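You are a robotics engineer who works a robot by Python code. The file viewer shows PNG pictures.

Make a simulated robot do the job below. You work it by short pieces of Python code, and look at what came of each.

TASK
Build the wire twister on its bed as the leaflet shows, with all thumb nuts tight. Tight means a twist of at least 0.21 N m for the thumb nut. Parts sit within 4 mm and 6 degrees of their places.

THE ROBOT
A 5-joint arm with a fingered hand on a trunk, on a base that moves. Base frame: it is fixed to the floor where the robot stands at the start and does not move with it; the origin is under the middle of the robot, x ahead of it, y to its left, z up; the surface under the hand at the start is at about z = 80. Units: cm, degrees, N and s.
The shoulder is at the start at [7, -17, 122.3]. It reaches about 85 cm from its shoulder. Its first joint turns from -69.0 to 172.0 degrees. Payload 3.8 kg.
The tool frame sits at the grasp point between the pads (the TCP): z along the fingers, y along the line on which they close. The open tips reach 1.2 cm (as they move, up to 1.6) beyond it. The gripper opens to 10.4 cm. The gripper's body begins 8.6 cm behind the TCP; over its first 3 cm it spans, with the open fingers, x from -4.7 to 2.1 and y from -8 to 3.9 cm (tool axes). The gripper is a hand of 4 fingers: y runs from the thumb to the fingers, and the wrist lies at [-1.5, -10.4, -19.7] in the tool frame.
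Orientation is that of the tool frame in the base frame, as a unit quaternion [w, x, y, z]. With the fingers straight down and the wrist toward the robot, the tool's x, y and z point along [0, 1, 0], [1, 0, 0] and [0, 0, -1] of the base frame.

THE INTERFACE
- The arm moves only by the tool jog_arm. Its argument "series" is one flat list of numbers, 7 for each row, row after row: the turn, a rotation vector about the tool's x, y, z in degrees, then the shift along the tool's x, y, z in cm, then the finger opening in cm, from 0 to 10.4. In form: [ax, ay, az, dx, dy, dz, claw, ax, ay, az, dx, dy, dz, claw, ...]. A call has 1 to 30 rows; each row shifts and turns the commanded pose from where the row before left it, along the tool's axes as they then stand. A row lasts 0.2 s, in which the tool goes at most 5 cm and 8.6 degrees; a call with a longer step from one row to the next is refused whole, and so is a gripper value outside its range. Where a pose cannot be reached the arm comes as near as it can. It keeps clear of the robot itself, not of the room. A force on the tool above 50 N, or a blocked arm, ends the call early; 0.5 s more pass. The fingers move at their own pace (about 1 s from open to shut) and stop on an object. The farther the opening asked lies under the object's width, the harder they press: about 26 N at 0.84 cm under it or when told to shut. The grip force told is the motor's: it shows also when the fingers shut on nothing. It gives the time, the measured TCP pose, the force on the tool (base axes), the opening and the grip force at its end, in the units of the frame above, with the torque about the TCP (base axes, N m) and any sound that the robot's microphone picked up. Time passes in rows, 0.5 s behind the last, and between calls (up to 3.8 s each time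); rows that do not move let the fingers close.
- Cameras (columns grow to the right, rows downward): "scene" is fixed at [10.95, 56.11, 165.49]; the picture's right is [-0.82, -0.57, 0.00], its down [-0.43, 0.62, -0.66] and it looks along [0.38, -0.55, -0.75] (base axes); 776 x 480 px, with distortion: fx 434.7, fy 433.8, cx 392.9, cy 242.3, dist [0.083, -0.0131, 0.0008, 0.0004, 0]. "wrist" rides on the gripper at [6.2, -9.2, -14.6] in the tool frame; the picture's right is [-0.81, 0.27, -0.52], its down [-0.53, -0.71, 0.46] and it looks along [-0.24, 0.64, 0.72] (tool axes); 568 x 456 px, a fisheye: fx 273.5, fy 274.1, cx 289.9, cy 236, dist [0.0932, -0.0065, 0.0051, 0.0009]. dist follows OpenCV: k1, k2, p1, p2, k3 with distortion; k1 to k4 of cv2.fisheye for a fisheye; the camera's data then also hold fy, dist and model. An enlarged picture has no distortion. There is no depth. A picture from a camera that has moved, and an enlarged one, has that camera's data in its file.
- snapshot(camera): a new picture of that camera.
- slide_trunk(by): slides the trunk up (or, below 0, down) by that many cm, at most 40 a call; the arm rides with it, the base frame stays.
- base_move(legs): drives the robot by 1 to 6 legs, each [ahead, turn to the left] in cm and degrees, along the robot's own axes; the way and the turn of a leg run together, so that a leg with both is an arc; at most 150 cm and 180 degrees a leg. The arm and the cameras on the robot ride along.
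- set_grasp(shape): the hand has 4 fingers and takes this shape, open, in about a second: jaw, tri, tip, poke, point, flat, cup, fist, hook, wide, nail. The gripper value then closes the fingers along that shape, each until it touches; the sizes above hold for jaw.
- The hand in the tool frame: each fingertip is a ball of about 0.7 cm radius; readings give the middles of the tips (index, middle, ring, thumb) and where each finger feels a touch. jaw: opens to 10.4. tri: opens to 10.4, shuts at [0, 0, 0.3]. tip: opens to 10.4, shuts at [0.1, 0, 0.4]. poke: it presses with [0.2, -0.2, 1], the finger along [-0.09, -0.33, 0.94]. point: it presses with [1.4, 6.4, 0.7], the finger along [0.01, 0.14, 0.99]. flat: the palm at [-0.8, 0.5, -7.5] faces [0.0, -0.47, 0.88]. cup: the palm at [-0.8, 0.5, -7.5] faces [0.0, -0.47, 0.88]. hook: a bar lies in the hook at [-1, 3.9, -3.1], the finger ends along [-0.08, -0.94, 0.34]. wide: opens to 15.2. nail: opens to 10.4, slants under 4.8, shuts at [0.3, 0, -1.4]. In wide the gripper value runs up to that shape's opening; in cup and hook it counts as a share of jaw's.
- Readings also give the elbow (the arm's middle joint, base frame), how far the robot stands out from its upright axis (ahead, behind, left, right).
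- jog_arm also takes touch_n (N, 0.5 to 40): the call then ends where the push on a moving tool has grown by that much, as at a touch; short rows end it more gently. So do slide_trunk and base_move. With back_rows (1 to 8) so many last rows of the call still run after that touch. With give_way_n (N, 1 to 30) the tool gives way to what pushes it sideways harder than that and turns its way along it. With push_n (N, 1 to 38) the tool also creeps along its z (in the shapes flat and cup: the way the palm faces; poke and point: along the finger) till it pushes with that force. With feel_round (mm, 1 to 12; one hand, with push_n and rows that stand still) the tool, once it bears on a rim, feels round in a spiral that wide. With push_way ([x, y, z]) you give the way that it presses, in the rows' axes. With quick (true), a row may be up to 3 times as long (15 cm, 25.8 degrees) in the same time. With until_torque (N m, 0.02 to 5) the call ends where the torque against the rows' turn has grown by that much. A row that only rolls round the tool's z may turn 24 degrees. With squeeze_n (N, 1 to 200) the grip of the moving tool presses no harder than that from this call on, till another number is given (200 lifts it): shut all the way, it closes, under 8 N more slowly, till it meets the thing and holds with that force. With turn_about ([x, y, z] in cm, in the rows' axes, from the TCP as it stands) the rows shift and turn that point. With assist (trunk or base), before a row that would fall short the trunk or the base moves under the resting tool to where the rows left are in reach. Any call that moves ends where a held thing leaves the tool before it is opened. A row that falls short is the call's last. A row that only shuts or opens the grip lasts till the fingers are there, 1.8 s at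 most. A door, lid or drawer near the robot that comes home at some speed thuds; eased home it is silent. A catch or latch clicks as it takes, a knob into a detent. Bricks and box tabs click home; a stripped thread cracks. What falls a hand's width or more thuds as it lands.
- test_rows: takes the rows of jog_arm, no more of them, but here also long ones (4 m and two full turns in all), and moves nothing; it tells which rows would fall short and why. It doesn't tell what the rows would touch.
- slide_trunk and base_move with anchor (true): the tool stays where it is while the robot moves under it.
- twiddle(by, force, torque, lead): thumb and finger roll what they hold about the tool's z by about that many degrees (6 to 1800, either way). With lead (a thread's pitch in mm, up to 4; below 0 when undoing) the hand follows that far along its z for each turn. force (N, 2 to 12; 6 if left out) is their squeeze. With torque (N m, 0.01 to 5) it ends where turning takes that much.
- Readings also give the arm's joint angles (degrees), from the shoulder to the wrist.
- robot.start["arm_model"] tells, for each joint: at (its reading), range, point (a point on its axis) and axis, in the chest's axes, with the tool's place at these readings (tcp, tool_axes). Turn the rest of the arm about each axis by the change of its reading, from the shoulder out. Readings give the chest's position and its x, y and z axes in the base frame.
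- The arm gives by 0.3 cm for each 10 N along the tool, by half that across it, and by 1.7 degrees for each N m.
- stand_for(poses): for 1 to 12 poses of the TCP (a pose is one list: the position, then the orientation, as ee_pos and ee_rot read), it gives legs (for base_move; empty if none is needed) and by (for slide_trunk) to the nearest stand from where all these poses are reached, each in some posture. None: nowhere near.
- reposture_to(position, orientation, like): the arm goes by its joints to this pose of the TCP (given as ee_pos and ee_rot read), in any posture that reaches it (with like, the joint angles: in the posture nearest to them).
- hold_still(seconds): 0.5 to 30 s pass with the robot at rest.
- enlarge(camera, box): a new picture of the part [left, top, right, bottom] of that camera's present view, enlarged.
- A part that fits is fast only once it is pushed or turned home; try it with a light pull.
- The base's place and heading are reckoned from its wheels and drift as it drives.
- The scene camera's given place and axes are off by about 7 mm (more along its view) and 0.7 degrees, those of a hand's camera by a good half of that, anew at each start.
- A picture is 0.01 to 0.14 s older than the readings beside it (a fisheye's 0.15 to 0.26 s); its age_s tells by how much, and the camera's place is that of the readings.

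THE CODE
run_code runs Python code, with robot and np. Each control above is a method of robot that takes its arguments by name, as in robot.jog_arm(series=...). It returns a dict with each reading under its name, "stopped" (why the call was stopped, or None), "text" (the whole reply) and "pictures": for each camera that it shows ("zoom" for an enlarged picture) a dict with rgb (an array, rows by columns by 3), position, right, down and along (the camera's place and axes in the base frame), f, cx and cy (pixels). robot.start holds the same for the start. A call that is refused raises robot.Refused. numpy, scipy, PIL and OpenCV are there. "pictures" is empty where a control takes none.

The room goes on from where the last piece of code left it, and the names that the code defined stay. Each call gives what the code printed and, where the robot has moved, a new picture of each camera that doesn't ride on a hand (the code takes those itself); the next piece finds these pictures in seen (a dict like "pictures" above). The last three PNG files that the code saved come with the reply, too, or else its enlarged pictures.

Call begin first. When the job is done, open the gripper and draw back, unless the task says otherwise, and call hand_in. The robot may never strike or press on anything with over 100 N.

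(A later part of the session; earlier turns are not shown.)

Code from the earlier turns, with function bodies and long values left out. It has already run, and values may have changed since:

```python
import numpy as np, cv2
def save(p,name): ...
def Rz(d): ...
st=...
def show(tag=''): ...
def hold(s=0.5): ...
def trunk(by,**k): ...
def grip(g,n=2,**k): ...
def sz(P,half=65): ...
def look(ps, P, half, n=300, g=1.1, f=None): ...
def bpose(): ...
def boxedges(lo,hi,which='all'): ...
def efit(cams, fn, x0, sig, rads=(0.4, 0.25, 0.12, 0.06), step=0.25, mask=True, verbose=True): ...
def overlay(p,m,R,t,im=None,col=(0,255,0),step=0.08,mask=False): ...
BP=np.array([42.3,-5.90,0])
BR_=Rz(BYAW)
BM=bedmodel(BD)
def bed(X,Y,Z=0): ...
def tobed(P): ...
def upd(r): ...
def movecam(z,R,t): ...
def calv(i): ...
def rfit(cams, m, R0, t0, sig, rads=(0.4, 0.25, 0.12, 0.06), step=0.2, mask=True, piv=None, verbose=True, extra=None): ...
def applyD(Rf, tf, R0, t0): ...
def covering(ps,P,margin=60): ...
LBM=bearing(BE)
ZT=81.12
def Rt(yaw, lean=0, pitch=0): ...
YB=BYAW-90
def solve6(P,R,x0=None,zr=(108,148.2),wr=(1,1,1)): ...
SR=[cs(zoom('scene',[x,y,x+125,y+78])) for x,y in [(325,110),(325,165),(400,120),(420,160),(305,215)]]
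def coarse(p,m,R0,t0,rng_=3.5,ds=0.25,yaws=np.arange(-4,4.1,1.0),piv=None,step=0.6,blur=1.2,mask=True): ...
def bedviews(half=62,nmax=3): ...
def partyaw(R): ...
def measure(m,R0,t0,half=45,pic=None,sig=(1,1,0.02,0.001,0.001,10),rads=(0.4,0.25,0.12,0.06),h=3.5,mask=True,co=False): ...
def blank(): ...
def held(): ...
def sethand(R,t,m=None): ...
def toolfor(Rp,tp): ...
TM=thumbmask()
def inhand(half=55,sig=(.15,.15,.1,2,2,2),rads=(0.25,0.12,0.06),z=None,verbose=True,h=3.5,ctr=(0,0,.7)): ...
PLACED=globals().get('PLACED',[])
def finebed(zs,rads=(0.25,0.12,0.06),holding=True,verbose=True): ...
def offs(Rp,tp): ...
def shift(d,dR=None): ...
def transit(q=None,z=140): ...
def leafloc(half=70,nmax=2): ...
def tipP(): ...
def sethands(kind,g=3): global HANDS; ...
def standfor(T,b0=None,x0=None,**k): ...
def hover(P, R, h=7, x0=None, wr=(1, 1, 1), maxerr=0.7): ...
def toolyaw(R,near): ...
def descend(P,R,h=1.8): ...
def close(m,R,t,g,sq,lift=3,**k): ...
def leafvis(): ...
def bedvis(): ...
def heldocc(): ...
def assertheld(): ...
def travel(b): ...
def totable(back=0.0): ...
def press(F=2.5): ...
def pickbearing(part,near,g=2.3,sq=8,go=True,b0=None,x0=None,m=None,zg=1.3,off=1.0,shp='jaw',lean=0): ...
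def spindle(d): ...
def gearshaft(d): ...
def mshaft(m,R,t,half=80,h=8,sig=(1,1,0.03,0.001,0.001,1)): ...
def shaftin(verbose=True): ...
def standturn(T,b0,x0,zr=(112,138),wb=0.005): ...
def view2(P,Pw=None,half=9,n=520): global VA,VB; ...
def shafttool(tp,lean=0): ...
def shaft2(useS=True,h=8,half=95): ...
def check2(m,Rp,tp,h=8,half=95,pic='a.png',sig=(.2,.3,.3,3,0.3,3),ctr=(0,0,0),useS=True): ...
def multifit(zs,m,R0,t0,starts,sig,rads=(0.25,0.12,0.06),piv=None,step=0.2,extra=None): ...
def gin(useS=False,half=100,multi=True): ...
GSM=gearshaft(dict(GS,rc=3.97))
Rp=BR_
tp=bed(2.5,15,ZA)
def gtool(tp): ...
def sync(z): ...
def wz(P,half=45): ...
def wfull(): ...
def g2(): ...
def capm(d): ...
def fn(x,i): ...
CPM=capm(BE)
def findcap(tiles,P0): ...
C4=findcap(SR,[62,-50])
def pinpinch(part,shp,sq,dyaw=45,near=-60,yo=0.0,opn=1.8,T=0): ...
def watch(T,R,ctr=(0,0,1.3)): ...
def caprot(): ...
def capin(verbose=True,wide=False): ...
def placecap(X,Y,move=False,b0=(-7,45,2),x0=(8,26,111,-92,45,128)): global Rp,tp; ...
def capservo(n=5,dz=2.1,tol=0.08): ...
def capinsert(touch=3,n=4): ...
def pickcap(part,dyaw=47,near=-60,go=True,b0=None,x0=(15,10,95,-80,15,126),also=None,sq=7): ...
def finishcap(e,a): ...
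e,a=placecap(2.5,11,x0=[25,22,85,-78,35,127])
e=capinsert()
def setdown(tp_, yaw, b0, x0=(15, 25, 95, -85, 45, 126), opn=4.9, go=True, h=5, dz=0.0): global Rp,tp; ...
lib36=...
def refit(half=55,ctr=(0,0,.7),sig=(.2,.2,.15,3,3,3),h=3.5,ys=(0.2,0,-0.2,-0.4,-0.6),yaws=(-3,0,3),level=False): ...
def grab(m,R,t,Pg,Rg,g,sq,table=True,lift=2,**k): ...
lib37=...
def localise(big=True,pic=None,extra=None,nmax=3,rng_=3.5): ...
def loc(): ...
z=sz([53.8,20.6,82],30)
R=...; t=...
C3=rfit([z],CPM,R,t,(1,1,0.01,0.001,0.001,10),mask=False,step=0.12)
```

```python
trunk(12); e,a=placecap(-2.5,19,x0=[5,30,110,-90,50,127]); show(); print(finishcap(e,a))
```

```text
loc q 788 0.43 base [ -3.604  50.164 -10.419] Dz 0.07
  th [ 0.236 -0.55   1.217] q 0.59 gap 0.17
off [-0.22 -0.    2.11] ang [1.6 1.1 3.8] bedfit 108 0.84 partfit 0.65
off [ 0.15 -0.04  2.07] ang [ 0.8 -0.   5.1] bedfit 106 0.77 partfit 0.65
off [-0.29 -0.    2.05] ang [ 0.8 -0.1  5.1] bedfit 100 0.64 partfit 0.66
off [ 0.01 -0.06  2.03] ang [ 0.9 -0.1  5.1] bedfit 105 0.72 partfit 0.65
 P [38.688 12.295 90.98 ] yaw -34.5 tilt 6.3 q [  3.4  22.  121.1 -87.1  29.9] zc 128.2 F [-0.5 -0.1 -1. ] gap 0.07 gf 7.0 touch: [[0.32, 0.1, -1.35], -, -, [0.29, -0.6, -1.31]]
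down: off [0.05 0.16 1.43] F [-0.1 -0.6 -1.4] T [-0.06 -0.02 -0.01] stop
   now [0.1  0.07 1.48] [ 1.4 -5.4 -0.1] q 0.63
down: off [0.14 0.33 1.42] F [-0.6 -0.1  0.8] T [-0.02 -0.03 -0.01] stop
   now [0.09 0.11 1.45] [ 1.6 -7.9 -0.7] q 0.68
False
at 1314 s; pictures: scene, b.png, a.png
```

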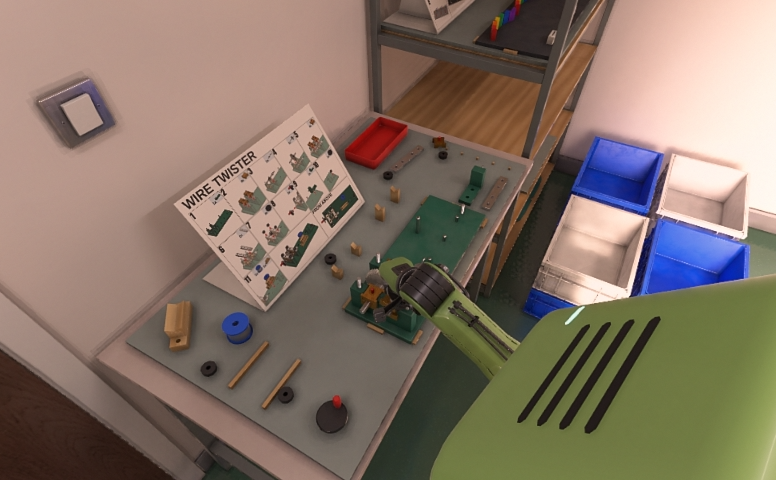

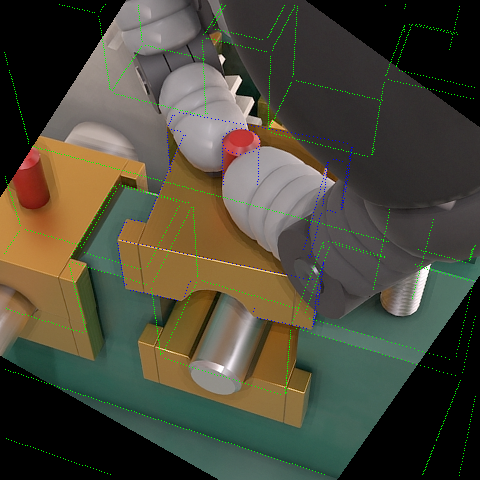

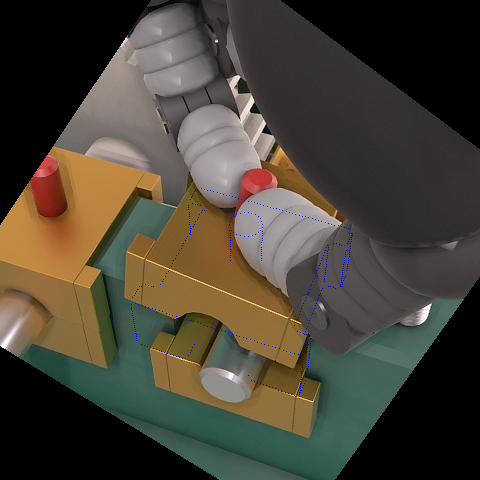

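```python
trunk(0.8); hold(); assertheld(); z=finebed([wz(held()[1]+[0,0,1],68)],verbose=False)[0]; inhand(z=z,sig=(.15,.15,.1,4,4,4),rads=(0.25,0.15,0.06),ctr=(0,0,1.3)); print(offs(Rp,tp)); show()
P,R=toolfor(Rp,tp+[0,0,2.2]); x,e=solve6(P,R); print(x,e,np.r_[st.q,st.C[2]]); save(st.im,'a.png')
```

```text
fit n=114/185 med=0.013 in=0.32 dx [ 0.079 -0.175 -0.074 -1.78   1.685  1.237]
in hand [ 0.338 -0.355  1.206] part tilt [-5.891 -0.565] yaw 94.9
(array([ 0.344, -0.165,  2.055]), array([ 0.083, -5.917,  0.521]))
 P [38.737 12.348 90.993] yaw -34.6 tilt 6.3 q [  3.7  21.9 121.3 -87.4  29.8] zc 127.9 F [ 0.   0.2 -1.3] gap 0.06 gf 6.8 touch: [[0.19, 0.11, -1.19], -, -, [0.2, -0.59, -1.3]]
[  12.75    20.992  123.789 -103.857   23.955  123.263] [-0.    -0.001  0.     0.006 -0.001  0.004] [  3.7    21.9   121.3   -87.4    29.8   127.851]
at 1315 s; pictures: scene, a.png
```

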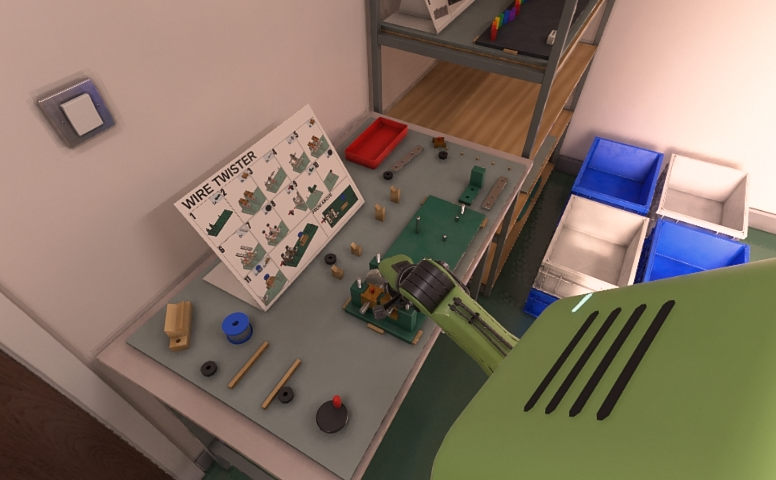

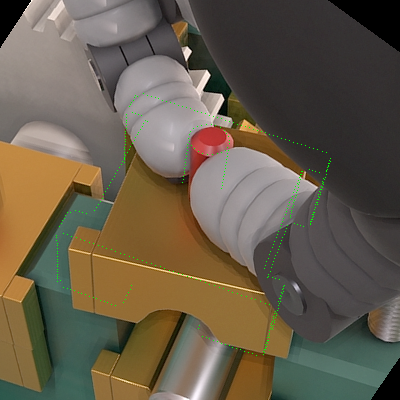

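```python
def caprefit():
    R,t=held(); z=finebed([wz(t+[0,0,1],68)],verbose=False)[0]; R,t=held(); piv=st.P+st.R@np.array([0.28,-0.27,-1.3])
    R=Rz(partyaw(R)-90); t=piv-R@[0,0,2.5]
    R,t=multifit([dict(z,hm=TM)],st.m,R,t,[np.r_[0,0,0,a,b,c] for a in (-3,3) for b in (-6,-2,2) for c in (-3,3)],(.1,.1,.1,4,4,4),piv=piv,step=0.15); sethand(R,t)
    print(st.th,offs(Rp,tp),'q %.2f'%st.fitq[3]); save(overlay(look(z,t+[0,0,1],4,420),st.m,R,t),'a.png')
caprefit()
e,a=capservo(n=4,dz=1.95,tol=0.07); show()
```

```text
[ 0.314 -0.7    1.178] (array([-0.047,  0.035,  2.049]), array([ 3.652, -1.185,  5.238])) q 0.65
off [0.06 0.04 2.05] ang [ 3.7 -1.4  5.3] bedfit 107 0.70 partfit 0.66
 P [38.737 12.348 90.992] yaw -34.6 tilt 6.3 q [  3.7  21.9 121.3 -87.4  29.8] zc 127.9 F [ 0.   0.2 -1.3] gap 0.06 gf 6.8 touch: [[0.19, 0.11, -1.19], -, -, [0.2, -0.59, -1.3]]
at 1315 s; pictures: a.png, b.png
```

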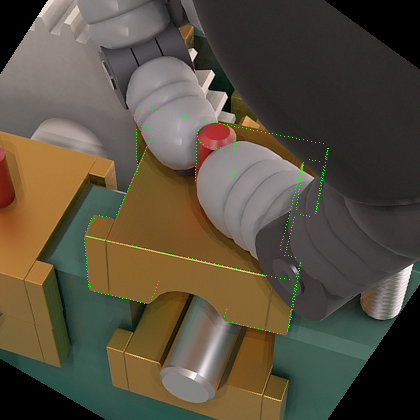

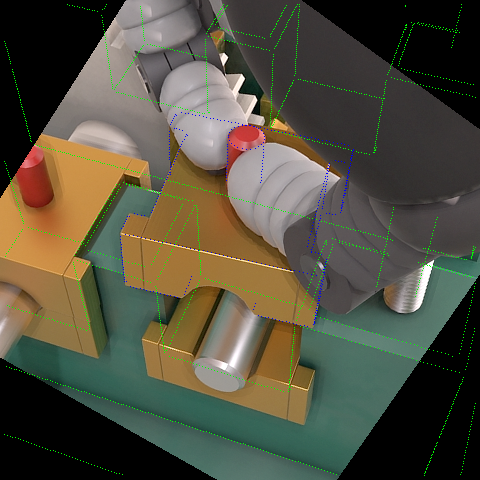

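```python
def reorient(up=4):
    trunk(up); e,a=offs(Rp,tp); P,R=toolfor(Rp,tp); hover(P,R,h=e[2],x0=np.r_[st.q,st.C[2]-e[2]]); hold()
reorient(); e,a=offs(Rp,tp); shift(BR_@np.array([-e[0],-e[1],0])); trunk(2.1-e[2]); hold(); caprefit(); e,a=capservo(dz=2.0); show(); print(finishcap(e,a))
```

```text
turn 8.4 ahead -0.0 gap -0.0 [[-2.0, 35.0, 127.0, -96.0, 47.0, 124.0]] err [0.009]
Traceback (most recent call last):
  File "code121", line 4, in <module>
    reorient(); e,a=offs(Rp,tp); shift(BR_@np.array([-e[0],-e[1],0])); trunk(2.1-e[2]); hold(); caprefit(); e,a=capservo(dz=2.0); show(); print(finishcap(e,a))
    ~~~~~~~~^^
  File "code121", line 3, in reorient
    trunk(up); e,a=offs(Rp,tp); P,R=toolfor(Rp,tp); hover(P,R,h=e[2],x0=np.r_[st.q,st.C[2]-e[2]]); hold()
                                                    ~~~~~^^^^^^^^^^^^^^^^^^^^^^^^^^^^^^^^^^^^^^^^
RuntimeError: base adjust not clear 1.1
at 1316 s; pictures: scene
```

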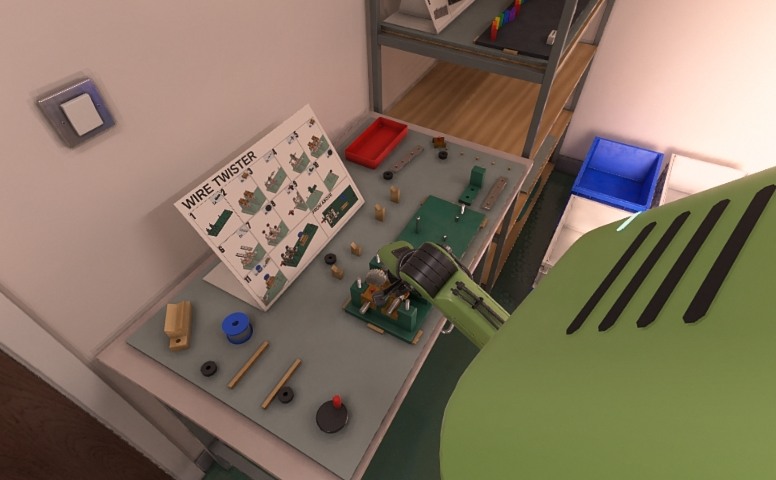

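```python
reorient(2); assertheld(); localise(big=False,extra=heldocc()); e,a=offs(Rp,tp); shift(BR_@np.array([-e[0],-e[1],0])); trunk(2.1-e[2]); hold(); caprefit(); e,a=capservo(dz=2.0); show(); print(finishcap(e,a))
```

```text
turn 8.3 ahead -0.0 gap -0.0 [[-2.0, 35.0, 127.0, -96.0, 47.0, 124.0]] err [0.009]
loc q 929 0.76 base [-3.651 50.08  -1.892] Dz -0.00
[ 0.35  -0.738  1.167] (array([0.03 , 0.047, 2.004]), array([1.173, 0.051, 0.412])) q 0.66
off [0.02 0.06 2.01] ang [ 1.4 -0.2  0.5] bedfit 101 0.81 partfit 0.67
 P [38.694 12.361 90.971] yaw -39.2 tilt 9.3 q [ -2.   35.  127.2 -95.6  46.3] zc 126.0 F [ 0.  -0.3 -1.6] gap 0.08 gf 7.5 touch: [[0.16, 0.08, -1.26], -, -, [0.2, -0.62, -1.22]]
down: off [-0.05 -0.03 -0.07] F [ 0.9  0.2 -1.6] T [0.02 0.03 0.  ] stop
   now [-0.05  0.11  0.11] [ 1.4  1.5 -1.2] q 0.57
seat off [-0.04  0.04  0.03] ang [ 0.2 -0.1  0.2] q 266 0.90
True
at 1330 s; pictures: scene, b.png, a.png, c.png
```

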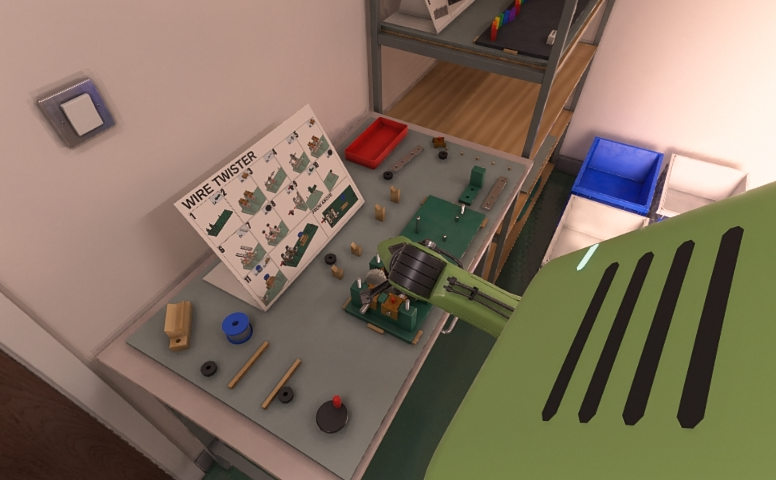

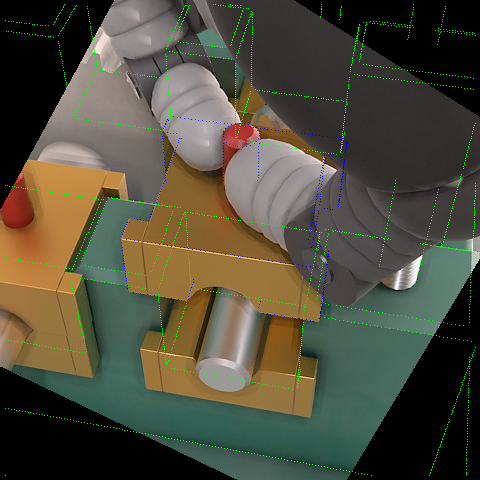

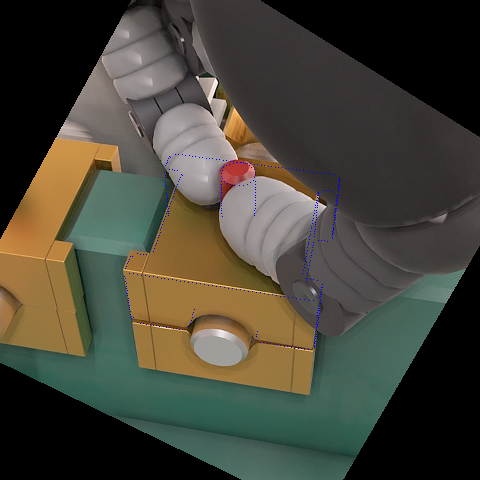

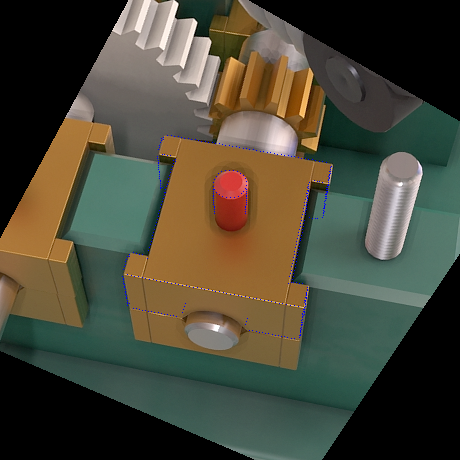

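```python
pickbearing(C4,-50,m=CPM,shp='tri',off=0.0,g=0,b0=[3,-10,0],x0=[20,28,80,-80,50,126],opn=4.7); show()
```

```text
stand [ 6.1 -9.   2.3] gap 2.5 [[19.0, 29.0, 80.0, -74.0, 49.0, 127.0]] err 0.00
legs [[0.0, 86.0], [-60.0, 0.0], [0.0, -81.7], [16.0, 0.0]] clear 18
base at [ 6.579 -9.499  2.259] goal [ 6.11  -8.958  2.297]
leaf n 1233 dx [-1.462 -0.633  0.    -0.157] med 0.42 base [ 5.206 -9.998  2.102]
{'table': (0.1, 3), 'shelf': (2.0, 22)}
(0.94, 0.0, array([-0.2,  0.1])) fit n=202/205 med=0.010 in=0.66 dx [-0.007 -0.025 -0.     0.     0.    -0.093]
part [ 62.691 -51.108  81.119] yaw 129.6
grasp err [-0.181  0.03   0.114] [-0.036  0.109  0.001]
table touch z 82.49
closed P [ 62.667 -51.011  82.463] yaw -50.2 tilt 0.0 q [ 21.1  28.4  84.8 -81.8  47.8] zc 123.3 F [-0.7  0.1  4.3] gap 3.05 gf 8.2 touch: [[0.92, 1.88, 0.69], [-0.81, 1.54, 0.35], -, [0.05, -2.24, 0.48]]
F [ 0.    0.11 -1.2 ] tips [[0.91, 2.1, 0.41], [-0.77, 2.13, 0.45], [-2.58, -0.59, -6.63], [0.04, -2.49, 0.3]]
in hand [ 0.078 -0.41   1.327] tilt [ 1.1 -0.2] yaw 128.4 q 0.83
 P [ 62.609 -51.289  84.412] yaw -50.3 tilt 0.2 q [ 21.   28.5  85.  -81.9  47.8] zc 125.3 F [ 0.   0.1 -1.2] gap 3.03 gf 8.1 touch: [[0.86, 1.64, 0.39], [-0.82, 1.65, 0.45], -, [0.0, -1.94, 0.33]]
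at 1364 s; pictures: scene, a.png
```

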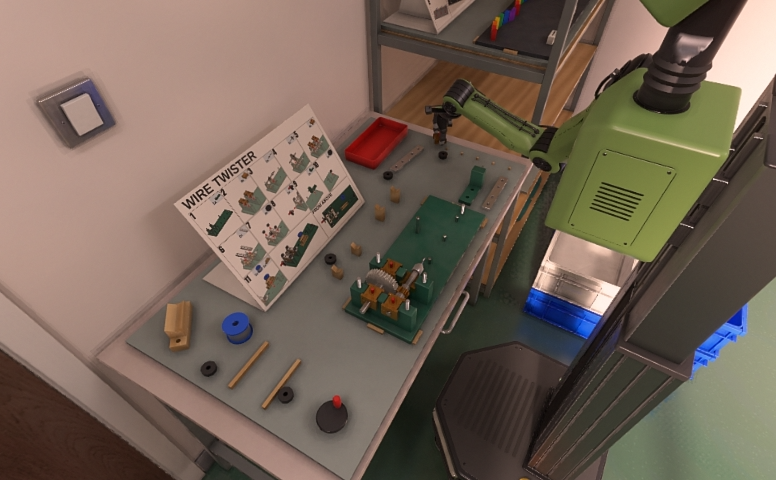

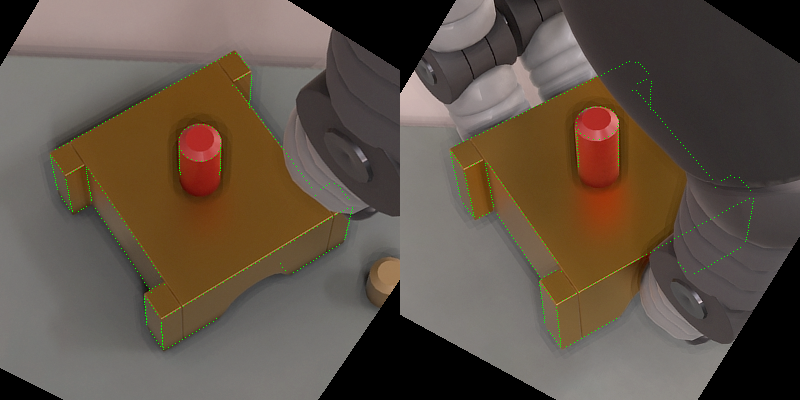

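```python
trunk(8); C4=setdown([43,25.5],-58,b0=[-8,62,0]); C4=measure(CPM,*C4,co=True)
pickcap(C4,dyaw=48,b0=[-12,45,0],also=(bed(-2.5,11,89),Rt(YB+45,0,5)))
```

```text
stand [-7.3 66.9  3.2] gap 8.8 [[6.0, 33.0, 93.0, -79.0, 62.0, 129.0]] err 0.00
legs [[-8.0, 0.0], [0.0, 91.3], [77.4, 0.0], [0.0, -90.2]] clear 14
base at [-6.998 66.036  3.096] goal [-7.315 66.923  3.219]
leaf n 236 dx [ 0.727  1.538  0.    -0.3  ] med 0.23 base [-6.22  67.812  2.843]
coarse (0.57, -0.5, array([0.45, 0.3 ])) loc q 658 0.36 base [-6.001 67.924  2.777] Dz 0.01
set P [42.94  25.221 82.412] yaw -57.0 tilt 0.9 q [  3.1  33.   91.3 -75.4  63.7] zc 130.8 F [-0.9 -0.6  0.7] gap 2.81 gf 7.7 touch: [[0.88, 1.64, 0.37], [-0.88, 1.56, 0.45], -, [0.05, -2.04, 0.44]] | stopped: the force on the tool changed by as much as was asked; the commanded pose is now the measured one
(0.93, 0.0, array([-0., -0.])) fit n=209/211 med=0.009 in=0.74 dx [-0.     0.031 -0.005  0.     0.     0.434]
part [42.802 25.632 81.115] yaw 122.2
{'table': (1.5, 3)}
spot [-12.351  45.702] [[12.0, 7.0, 99.0, -75.0, 12.0, 127.0, 1.0], [14.0, 24.0, 101.0, -80.0, 37.0, 128.0, -6.0]] err [0. 0.]
legs [[0.0, 42.7], [-31.7, 0.0], [0.0, -44.2], [16.0, 0.0]] clear 23
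base at [-12.377  46.077   1.206] goal [-12.351  45.702   1.235]
leaf n 263 dx [-0.307 -0.346  0.     0.044] med 0.09 base [-12.429  45.723   1.262]
coarse (0.54, 0.5, array([-0.45, -0.  ])) loc q 1362 0.50 base [-12.372  45.703   1.284] Dz 0.05
(0.91, 0.0, array([ 0.1, -0.1])) fit n=197/201 med=0.005 in=0.77 dx [-0.019 -0.041  0.005  0.     0.     0.119]
part [42.883 25.491 81.12 ] yaw 122.3
grasp err [ 0.069 -0.141 -0.088] [-0.022 -0.161 -0.635]
table touch z 82.15
closed P [42.905 25.208 82.182] yaw -10.2 tilt 0.1 q [ 11.5   7.6  99.5 -74.8  12.4] zc 126.9 F [-0.2 -0.6  0.3] gap 0.42 gf 7.2 touch: [[0.45, 0.42, -1.18], -, -, [0.34, -0.29, -1.58]]
F [-0.07  0.12 -0.95] tips [[0.48, 0.85, -1.39], [-0.91, -0.29, -5.83], [-2.55, -0.46, -6.51], [0.31, -0.91, -1.62]]
  th [ 0.268 -0.342  1.059] q 0.66 gap 0.42
  th [ 0.27  -0.355  1.039] q 0.67 gap 0.42
rot [0.3 4.3 3.3]
at 1429 s; pictures: scene, a.png
```

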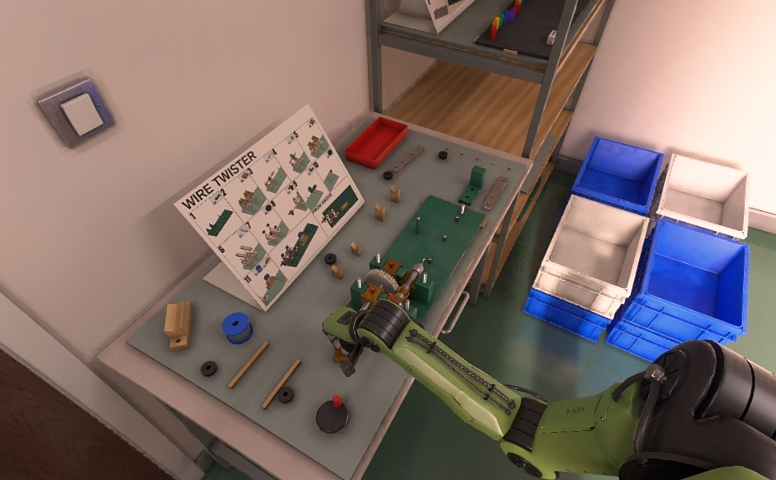

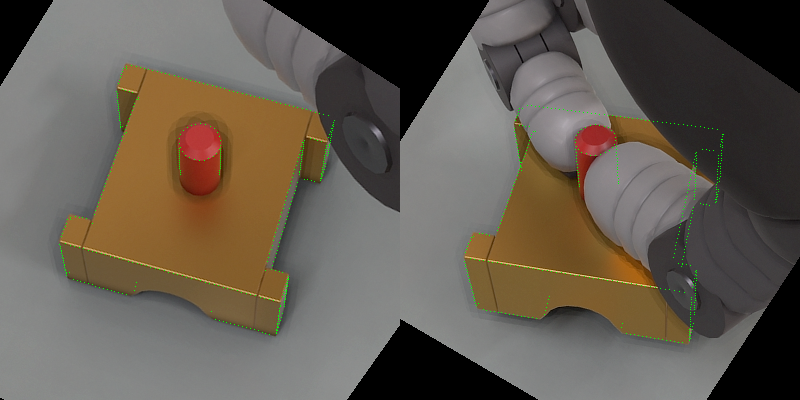

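```python
src=open('lib33.py').read().replace("if np.abs(a).max()>1.5: hover","if np.abs(a).max()>1.0 or np.hypot(*e[:2])>0.3: hover").replace("hover(P,R,h=6,x0=np.r_[st.q,st.C[2]-8])","hover(P,R,h=8,x0=np.r_[st.q,st.C[2]-8]); hold(); capin()")
open('lib33.py','w').write(src); exec(src)
trunk(12); e,a=placecap(-2.5,11,x0=[14,24,101,-80,37,128]); show()
if np.abs(a).max()>3.2:
    reorient(6); localise(big=False,extra=heldocc()); e,a=offs(Rp,tp); shift(BR_@np.array([-e[0],-e[1],0])); trunk(2.1-e[2]); hold(); caprefit(); e,a=capservo(dz=2.0)
ok=finishcap(e,a); print(ok)
if ok: blank(); save(np.zeros((8,8,3),np.uint8),'y.png'); save(st.im,'c.png')
```

```text
loc q 670 0.40 base [-12.322  45.628   1.288] Dz 0.04
  th [ 0.205 -0.378  1.125] q 0.76 gap 0.21
  th [ 0.199 -0.37   1.155] q 0.66 gap 0.2
off [-0.08 -0.09  2.14] ang [1.  0.4 0.2] bedfit 65 0.84 partfit 0.75
off [-0.14 -0.09  2.01] ang [ 0.5 -0.3  1.4] bedfit 55 0.43 partfit 0.76
off [0.02 0.01 2.2 ] ang [ 0.4 -0.1  2. ] bedfit 68 0.79 partfit 0.73
 P [39.043  4.526 91.071] yaw -41.7 tilt 5.0 q [  4.   29.6  89.9 -63.2  49.2] zc 139.7 F [-1.   0.4 -1.3] gap 0.2 gf 6.9 touch: [[0.32, 0.25, -1.42], -, -, [0.26, -0.32, -1.49]]
down: off [-0.16 -0.04 -0.03] F [-0.4  0.   0.5] T [0.04 0.01 0.  ] stop
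   now [-0.18  0.01 -0.04] [1.2 0.2 0.2] q 0.67
seat off [-0.14  0.01 -0.01] ang [-0.2 -0.2  0.2] q 210 0.93
True
at 1447 s; pictures: scene, z.png, y.png, c.png
```

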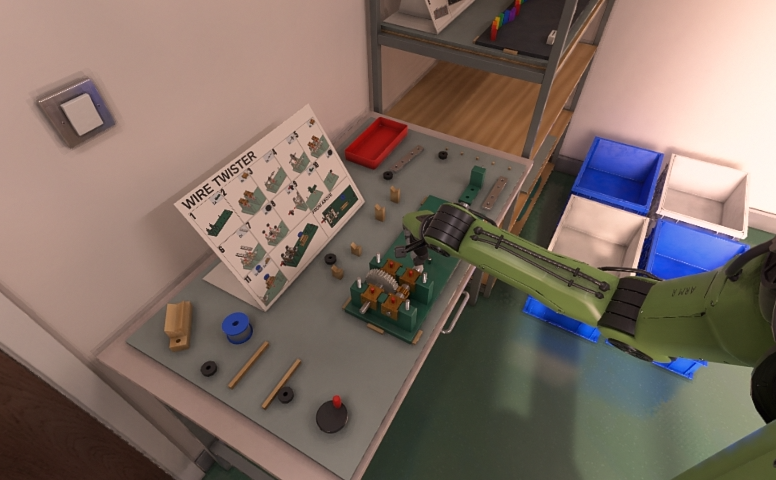

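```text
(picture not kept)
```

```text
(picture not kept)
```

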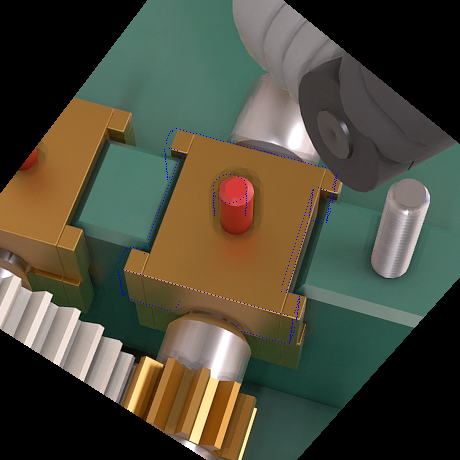

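```python
transit(); z=sz(bed(0,14,88),50); c=look(z,bed(0,14,88),9,620); im=overlay(c,BM,BR_,BP)
for m,R,t in PLACED[-4:]:
    R2,t2=rfit([z],m,R,t,(.3,.3,.001,.01,.01,2),rads=(0.15,0.06),step=0.1,verbose=False,extra=[(BM['boxes'],BR_,BP),(GSM['boxes'],)+PLACED[5][1:]]); print((t2-t)@BR_,'%.2f'%st.fitq[3],end='; ')
R2,t2=rfit([z],BM,BR_,BP,(.3,.3,.001,.01,.01,1),rads=(0.15,0.06),piv=bed(0,15,88),extra=[(m['boxes'],R,t) for m,R,t in PLACED])
def strap(d):
    L,W,H=d['L']/2,d['W']/2,d['H']
    return dict(segs=boxedges((-W,-L,0),(W,L,H)),boxes=[((-W,-L,0),(W,L,H))],circs=[((0,y,H),(0,0,1),r) for y,r in ((5.8,d['r1']),(-5.8,d['r1']),(2.5,d['r2']),(-2.5,d['r2']))])
SD=dict(L=15,W=2.4,H=0.8,r1=0.48,r2=0.48); ks=list(SD); ims=[]
for nm,P0,yw,vs in (('SA',[67.3,-38.7,ZT],-3.8,(3,4,6)),('SBs',[37.6,-38.9,ZT],3.8,(2,3,6))):
    P0=np.array(P0); cams=sum([covering(calv(i),P0,150) for i in vs],[])+covering(SR,P0,0)
    x=efit(cams,lambda x,i:(strap(dict(zip(ks,x[4:]))),Rz(x[3]),x[:3]),np.r_[P0,yw,[SD[k] for k in ks]],[1,1,.03,5,.2,.1,.2,.1,.1],rads=(0.4,0.25,0.12,0.06),step=0.3)
    globals()[nm]=(Rz(x[3]),x[:3]); m=strap(dict(zip(ks,x[4:]))); ims.append(overlay(look(SR,x[:3],5,310),m,Rz(x[3]),x[:3]))
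save(np.hstack([im,np.vstack(ims)]),'a.png')
```

```text
[-0.008 -0.019 -0.   ] 0.88; [-0.029 -0.115  0.   ] 0.35; [-0.03  -0.007 -0.   ] 0.85; [ 0.027  0.014 -0.   ] 0.02; fit n=368/870 med=0.010 in=0.28 dx [-0.012 -0.024 -0.    -0.     0.002 -0.031]
fit n=1105 med=0.021 x [ 67.322 -38.714  81.051  -4.047  15.252   2.447   0.735   0.468   0.47 ] sd [0.011 0.011 0.018 0.045 0.022 0.007 0.013 0.012 0.009]
fit n=1057 med=0.022 x [ 37.614 -38.875  81.159   4.454  14.965   2.353   0.989   0.473   0.477] sd [0.003 0.01  0.021 0.037 0.021 0.006 0.023 0.009 0.009]
at 1451 s; pictures: scene, a.png
```

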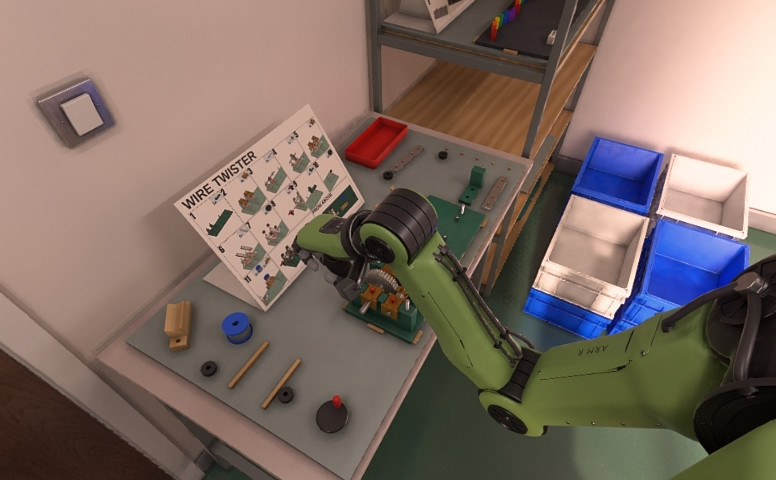

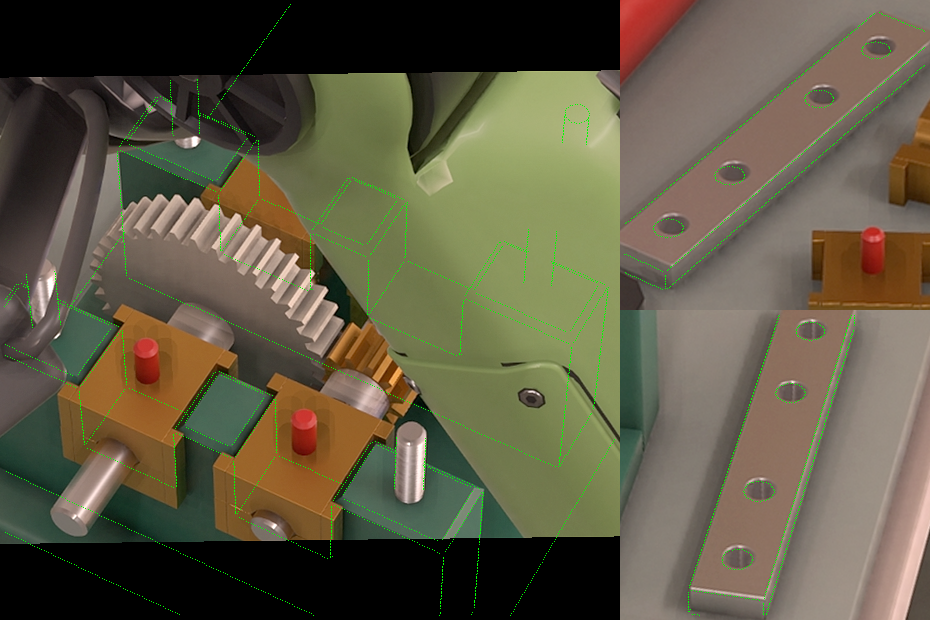

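```python
SD.update(L=15,W=2.4,H=1.0,r1=0.47,r2=0.47); STM=strap(SD)
# add the caps' top edges to the bed model for localising
def addto(M,m,R,t,segs=None):
    Rl=BR_.T@R; tl=tobed(t); f=lambda p:tuple(Rl@np.array(p,float)+tl)
    M['segs']=M['segs']+[(f(a),f(b)) for a,b in (m['segs'] if segs is None else segs)]
    M['cyls']=M['cyls']+[(f(a),f(b),r) for a,b,r in m.get('cyls',[])]
    for lo,hi in m['boxes']:
        a,b=np.array(f(lo)),np.array(f(hi)); M['boxes']=M['boxes']+[(tuple(np.minimum(a,b)),tuple(np.maximum(a,b)))]
BM0=dict(BM); BM=dict(BM)
for m,R,t in PLACED:
    if m is CPM or m is LBM: addto(BM,m,R,t)
    else: addto(BM,dict(m,segs=[]),R,t)
PLACED0=list(PLACED); PLACED=[]
R,t=SA; SA=(R,np.r_[t[:2],ZT]); R,t=SA; SBs=(SBs[0],np.r_[SBs[1][:2],ZT])
NMID=np.array([0.3,-0.08,-1.43])
def sgp(R,t): Rg=Rt(toolyaw(R@Rz(90),0)); return t+[0,0,0.9]-Rg@NMID,Rg
Pg,Rg=sgp(R,t); b,Y=standfor([(Pg,Rg)],b0=[3,-20,0],x0=[25,0,80,-70,0,125]); grip(3.4,2); sethands('tip',3.4); travel(b); hover(Pg,Rg,x0=Y[0],h=9); hold(1)
def mstrap(R,t,half=100):
    z=wz(t+[0,0,1],half); R,t,info=coarse(z,STM,R,t,rng_=1.0,ds=0.1,yaws=np.arange(-3,3.1,1),step=0.3,blur=2)
    R,t=rfit([z],STM,R,t,(1,1,0.02,0.001,0.001,5),rads=(0.2,0.1,0.06),step=0.15); print(info,t,partyaw(R)); st.im=overlay(look(z,t+[0,0,1],8,500),STM,R,t,col=(0,0,255)); return R,t
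SA=mstrap(*SA); save(st.im,'a.png')
```

```text
stand [  5.5 -21.1   0.3] gap 4.1 [[23.0, 3.0, 80.0, -66.0, 4.0, 127.0]] err 0.00
legs [[0.0, 90.7], [-66.9, 0.0], [0.0, -91.5], [16.0, 0.0]] clear 15
base at [  5.312 -19.752   0.21 ] goal [  5.496 -21.135   0.286]
leaf n 1656 dx [-1.078 -1.442  0.    -0.515] med 0.36 base [  4.673 -20.9    -0.3  ]
fit n=244/252 med=0.011 in=0.61 dx [-0.058 -0.012 -0.01  -0.     0.    -0.202]
(0.96, 0.0, array([-0.3,  0.1])) [ 66.964 -38.626  81.11 ] 85.75122318344029
at 1474 s; pictures: scene, a.png
```

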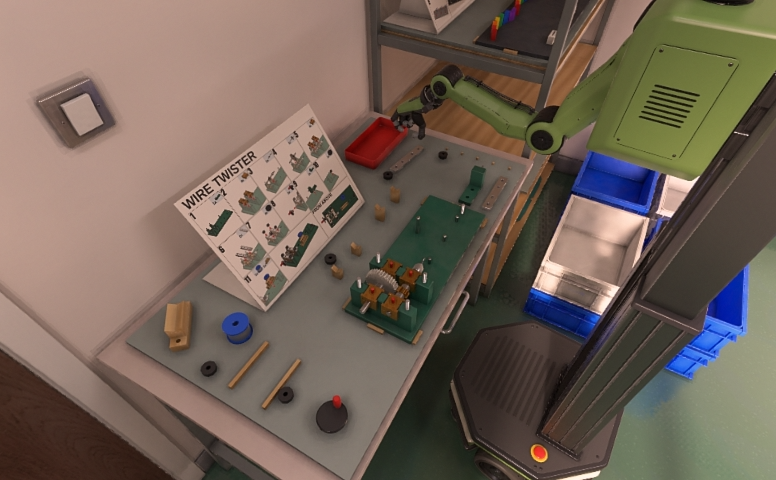

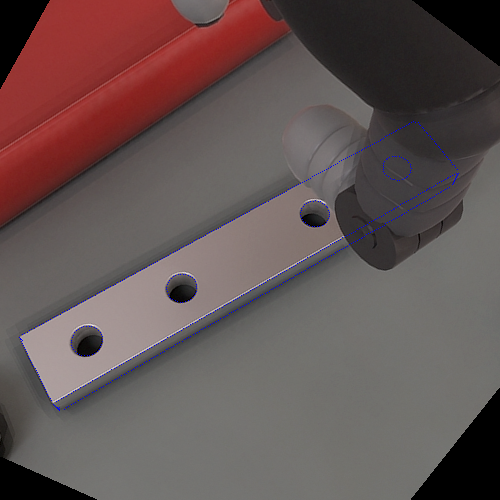

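```python
import inspect, glob
import ast,re
def srcs():
    D={}
    fs=sorted(glob.glob('lib*.py'),key=lambda f:int(re.sub(r'\D','',f) or 1))
    for f in fs:
        s=open(f).read()
        try: tr=ast.parse(s)
        except Exception as e: print(f,e); continue
        for n in tr.body:
            if isinstance(n,ast.FunctionDef): D[n.name]=(f,ast.get_source_segment(s,n))
    return D
SRC=srcs()
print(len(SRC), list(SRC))
def ps(*a):
    for f in a:
        print('#',SRC[f][0]) if f in SRC else print('# no',f)
        if f in SRC: print(SRC[f][1])
ps('upd','show','hold','trunk','grip','shape','useshape','jog','goq','nudge','shift','settle','go6','solve6','hover','descend','totable','press','close','grab','assertheld')
```

```text
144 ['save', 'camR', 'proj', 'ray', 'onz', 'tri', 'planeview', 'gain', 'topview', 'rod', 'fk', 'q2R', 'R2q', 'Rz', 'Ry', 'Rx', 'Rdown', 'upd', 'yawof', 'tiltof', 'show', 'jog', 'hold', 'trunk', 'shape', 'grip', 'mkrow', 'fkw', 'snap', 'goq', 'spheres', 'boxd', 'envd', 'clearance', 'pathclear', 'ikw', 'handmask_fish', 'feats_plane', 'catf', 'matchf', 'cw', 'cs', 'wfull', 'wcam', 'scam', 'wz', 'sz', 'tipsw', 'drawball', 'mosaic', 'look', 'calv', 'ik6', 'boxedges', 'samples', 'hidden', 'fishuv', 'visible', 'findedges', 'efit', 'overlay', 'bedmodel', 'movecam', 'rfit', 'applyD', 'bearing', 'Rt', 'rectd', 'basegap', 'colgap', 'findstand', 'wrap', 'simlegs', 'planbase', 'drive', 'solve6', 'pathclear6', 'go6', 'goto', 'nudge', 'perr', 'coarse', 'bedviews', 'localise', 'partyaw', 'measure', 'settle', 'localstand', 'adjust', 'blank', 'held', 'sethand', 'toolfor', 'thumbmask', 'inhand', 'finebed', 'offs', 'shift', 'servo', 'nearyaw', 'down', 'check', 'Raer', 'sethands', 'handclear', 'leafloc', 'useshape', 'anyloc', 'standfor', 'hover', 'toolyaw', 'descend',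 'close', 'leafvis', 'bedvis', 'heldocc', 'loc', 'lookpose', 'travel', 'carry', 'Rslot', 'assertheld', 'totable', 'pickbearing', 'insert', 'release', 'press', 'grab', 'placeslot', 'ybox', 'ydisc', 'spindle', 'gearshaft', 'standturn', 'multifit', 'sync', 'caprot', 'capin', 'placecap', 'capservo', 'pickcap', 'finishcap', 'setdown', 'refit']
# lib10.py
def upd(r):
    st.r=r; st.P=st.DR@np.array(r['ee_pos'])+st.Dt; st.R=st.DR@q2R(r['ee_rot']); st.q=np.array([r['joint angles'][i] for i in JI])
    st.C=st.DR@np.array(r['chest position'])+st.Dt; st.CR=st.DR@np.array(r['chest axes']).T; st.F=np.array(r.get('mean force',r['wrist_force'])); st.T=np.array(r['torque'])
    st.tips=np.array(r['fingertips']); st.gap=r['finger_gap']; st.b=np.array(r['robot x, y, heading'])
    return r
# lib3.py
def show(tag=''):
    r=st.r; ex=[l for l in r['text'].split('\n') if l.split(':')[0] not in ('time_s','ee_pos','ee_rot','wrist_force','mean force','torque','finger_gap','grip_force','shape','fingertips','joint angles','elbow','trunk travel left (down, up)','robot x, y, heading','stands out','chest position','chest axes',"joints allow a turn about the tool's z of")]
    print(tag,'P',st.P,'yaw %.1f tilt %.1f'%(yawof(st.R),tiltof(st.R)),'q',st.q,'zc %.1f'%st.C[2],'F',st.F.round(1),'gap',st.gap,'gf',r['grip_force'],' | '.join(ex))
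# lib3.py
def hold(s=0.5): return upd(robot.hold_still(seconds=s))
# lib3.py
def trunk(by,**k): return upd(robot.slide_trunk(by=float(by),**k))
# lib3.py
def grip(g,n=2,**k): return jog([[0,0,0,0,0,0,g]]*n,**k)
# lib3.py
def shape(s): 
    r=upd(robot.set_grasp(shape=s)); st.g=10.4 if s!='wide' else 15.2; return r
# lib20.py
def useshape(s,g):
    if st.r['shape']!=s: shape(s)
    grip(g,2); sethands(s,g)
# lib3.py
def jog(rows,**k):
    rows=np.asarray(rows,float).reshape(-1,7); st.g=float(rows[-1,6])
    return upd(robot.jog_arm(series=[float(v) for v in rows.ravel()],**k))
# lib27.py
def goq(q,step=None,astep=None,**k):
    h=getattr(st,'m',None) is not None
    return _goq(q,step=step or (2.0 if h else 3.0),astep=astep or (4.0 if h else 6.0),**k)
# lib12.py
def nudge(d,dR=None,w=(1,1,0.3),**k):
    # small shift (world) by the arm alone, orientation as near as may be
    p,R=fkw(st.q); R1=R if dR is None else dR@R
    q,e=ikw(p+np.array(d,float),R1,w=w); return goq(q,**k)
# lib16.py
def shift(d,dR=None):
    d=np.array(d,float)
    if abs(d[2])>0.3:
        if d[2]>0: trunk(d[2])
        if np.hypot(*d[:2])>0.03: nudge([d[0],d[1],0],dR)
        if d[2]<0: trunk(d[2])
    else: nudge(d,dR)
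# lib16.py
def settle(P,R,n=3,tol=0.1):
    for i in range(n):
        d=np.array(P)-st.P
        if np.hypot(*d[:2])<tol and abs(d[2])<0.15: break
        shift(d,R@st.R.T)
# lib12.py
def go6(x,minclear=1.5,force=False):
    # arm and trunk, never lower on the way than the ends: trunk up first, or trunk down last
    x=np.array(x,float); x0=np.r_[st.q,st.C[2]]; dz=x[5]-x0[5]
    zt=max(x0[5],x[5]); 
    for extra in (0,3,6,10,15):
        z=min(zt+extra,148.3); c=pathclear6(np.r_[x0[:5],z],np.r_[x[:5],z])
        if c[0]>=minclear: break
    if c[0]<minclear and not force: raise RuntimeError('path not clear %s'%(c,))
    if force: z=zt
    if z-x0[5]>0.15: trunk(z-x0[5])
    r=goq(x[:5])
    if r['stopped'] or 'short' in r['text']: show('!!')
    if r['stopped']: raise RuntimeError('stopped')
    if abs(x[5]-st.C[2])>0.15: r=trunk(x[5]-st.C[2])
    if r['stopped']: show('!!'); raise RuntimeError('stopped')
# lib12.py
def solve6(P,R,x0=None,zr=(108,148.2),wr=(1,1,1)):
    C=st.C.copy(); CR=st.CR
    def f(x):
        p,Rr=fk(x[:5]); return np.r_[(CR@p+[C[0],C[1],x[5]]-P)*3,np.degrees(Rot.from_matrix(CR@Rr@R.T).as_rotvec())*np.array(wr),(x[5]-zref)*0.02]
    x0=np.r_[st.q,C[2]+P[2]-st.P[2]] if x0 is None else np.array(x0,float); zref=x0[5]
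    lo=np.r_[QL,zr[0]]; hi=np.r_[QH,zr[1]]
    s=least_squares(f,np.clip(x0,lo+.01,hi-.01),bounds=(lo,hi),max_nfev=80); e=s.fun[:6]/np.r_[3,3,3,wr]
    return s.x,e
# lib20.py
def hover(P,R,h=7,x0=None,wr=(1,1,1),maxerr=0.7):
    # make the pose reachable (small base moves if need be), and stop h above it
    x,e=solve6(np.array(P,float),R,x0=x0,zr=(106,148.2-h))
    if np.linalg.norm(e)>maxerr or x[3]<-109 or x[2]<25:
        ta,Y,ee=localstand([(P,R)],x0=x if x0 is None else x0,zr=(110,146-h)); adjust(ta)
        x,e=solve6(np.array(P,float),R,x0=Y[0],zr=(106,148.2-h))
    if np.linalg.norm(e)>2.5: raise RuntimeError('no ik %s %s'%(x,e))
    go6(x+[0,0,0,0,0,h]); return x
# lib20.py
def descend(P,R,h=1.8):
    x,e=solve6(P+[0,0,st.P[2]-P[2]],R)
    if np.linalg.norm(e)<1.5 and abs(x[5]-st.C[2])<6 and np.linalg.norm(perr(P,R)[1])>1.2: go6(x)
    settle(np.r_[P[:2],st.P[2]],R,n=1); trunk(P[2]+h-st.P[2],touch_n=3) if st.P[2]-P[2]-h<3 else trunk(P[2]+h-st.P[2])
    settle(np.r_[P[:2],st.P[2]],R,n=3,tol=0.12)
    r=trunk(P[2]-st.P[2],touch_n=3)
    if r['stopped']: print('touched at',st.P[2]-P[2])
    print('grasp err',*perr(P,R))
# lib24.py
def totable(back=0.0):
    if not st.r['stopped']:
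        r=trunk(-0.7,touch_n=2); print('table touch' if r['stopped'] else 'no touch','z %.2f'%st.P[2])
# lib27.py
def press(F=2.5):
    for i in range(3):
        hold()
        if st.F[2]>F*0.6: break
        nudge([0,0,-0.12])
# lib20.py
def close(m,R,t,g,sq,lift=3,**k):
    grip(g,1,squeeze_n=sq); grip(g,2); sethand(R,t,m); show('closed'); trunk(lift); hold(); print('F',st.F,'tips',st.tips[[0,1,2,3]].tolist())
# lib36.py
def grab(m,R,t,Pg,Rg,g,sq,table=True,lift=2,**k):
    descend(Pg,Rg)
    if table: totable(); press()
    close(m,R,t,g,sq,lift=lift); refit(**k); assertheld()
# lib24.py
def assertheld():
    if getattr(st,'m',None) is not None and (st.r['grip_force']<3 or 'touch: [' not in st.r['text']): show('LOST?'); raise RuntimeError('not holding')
at 1474 s; pictures: none, as the robot has not moved
```

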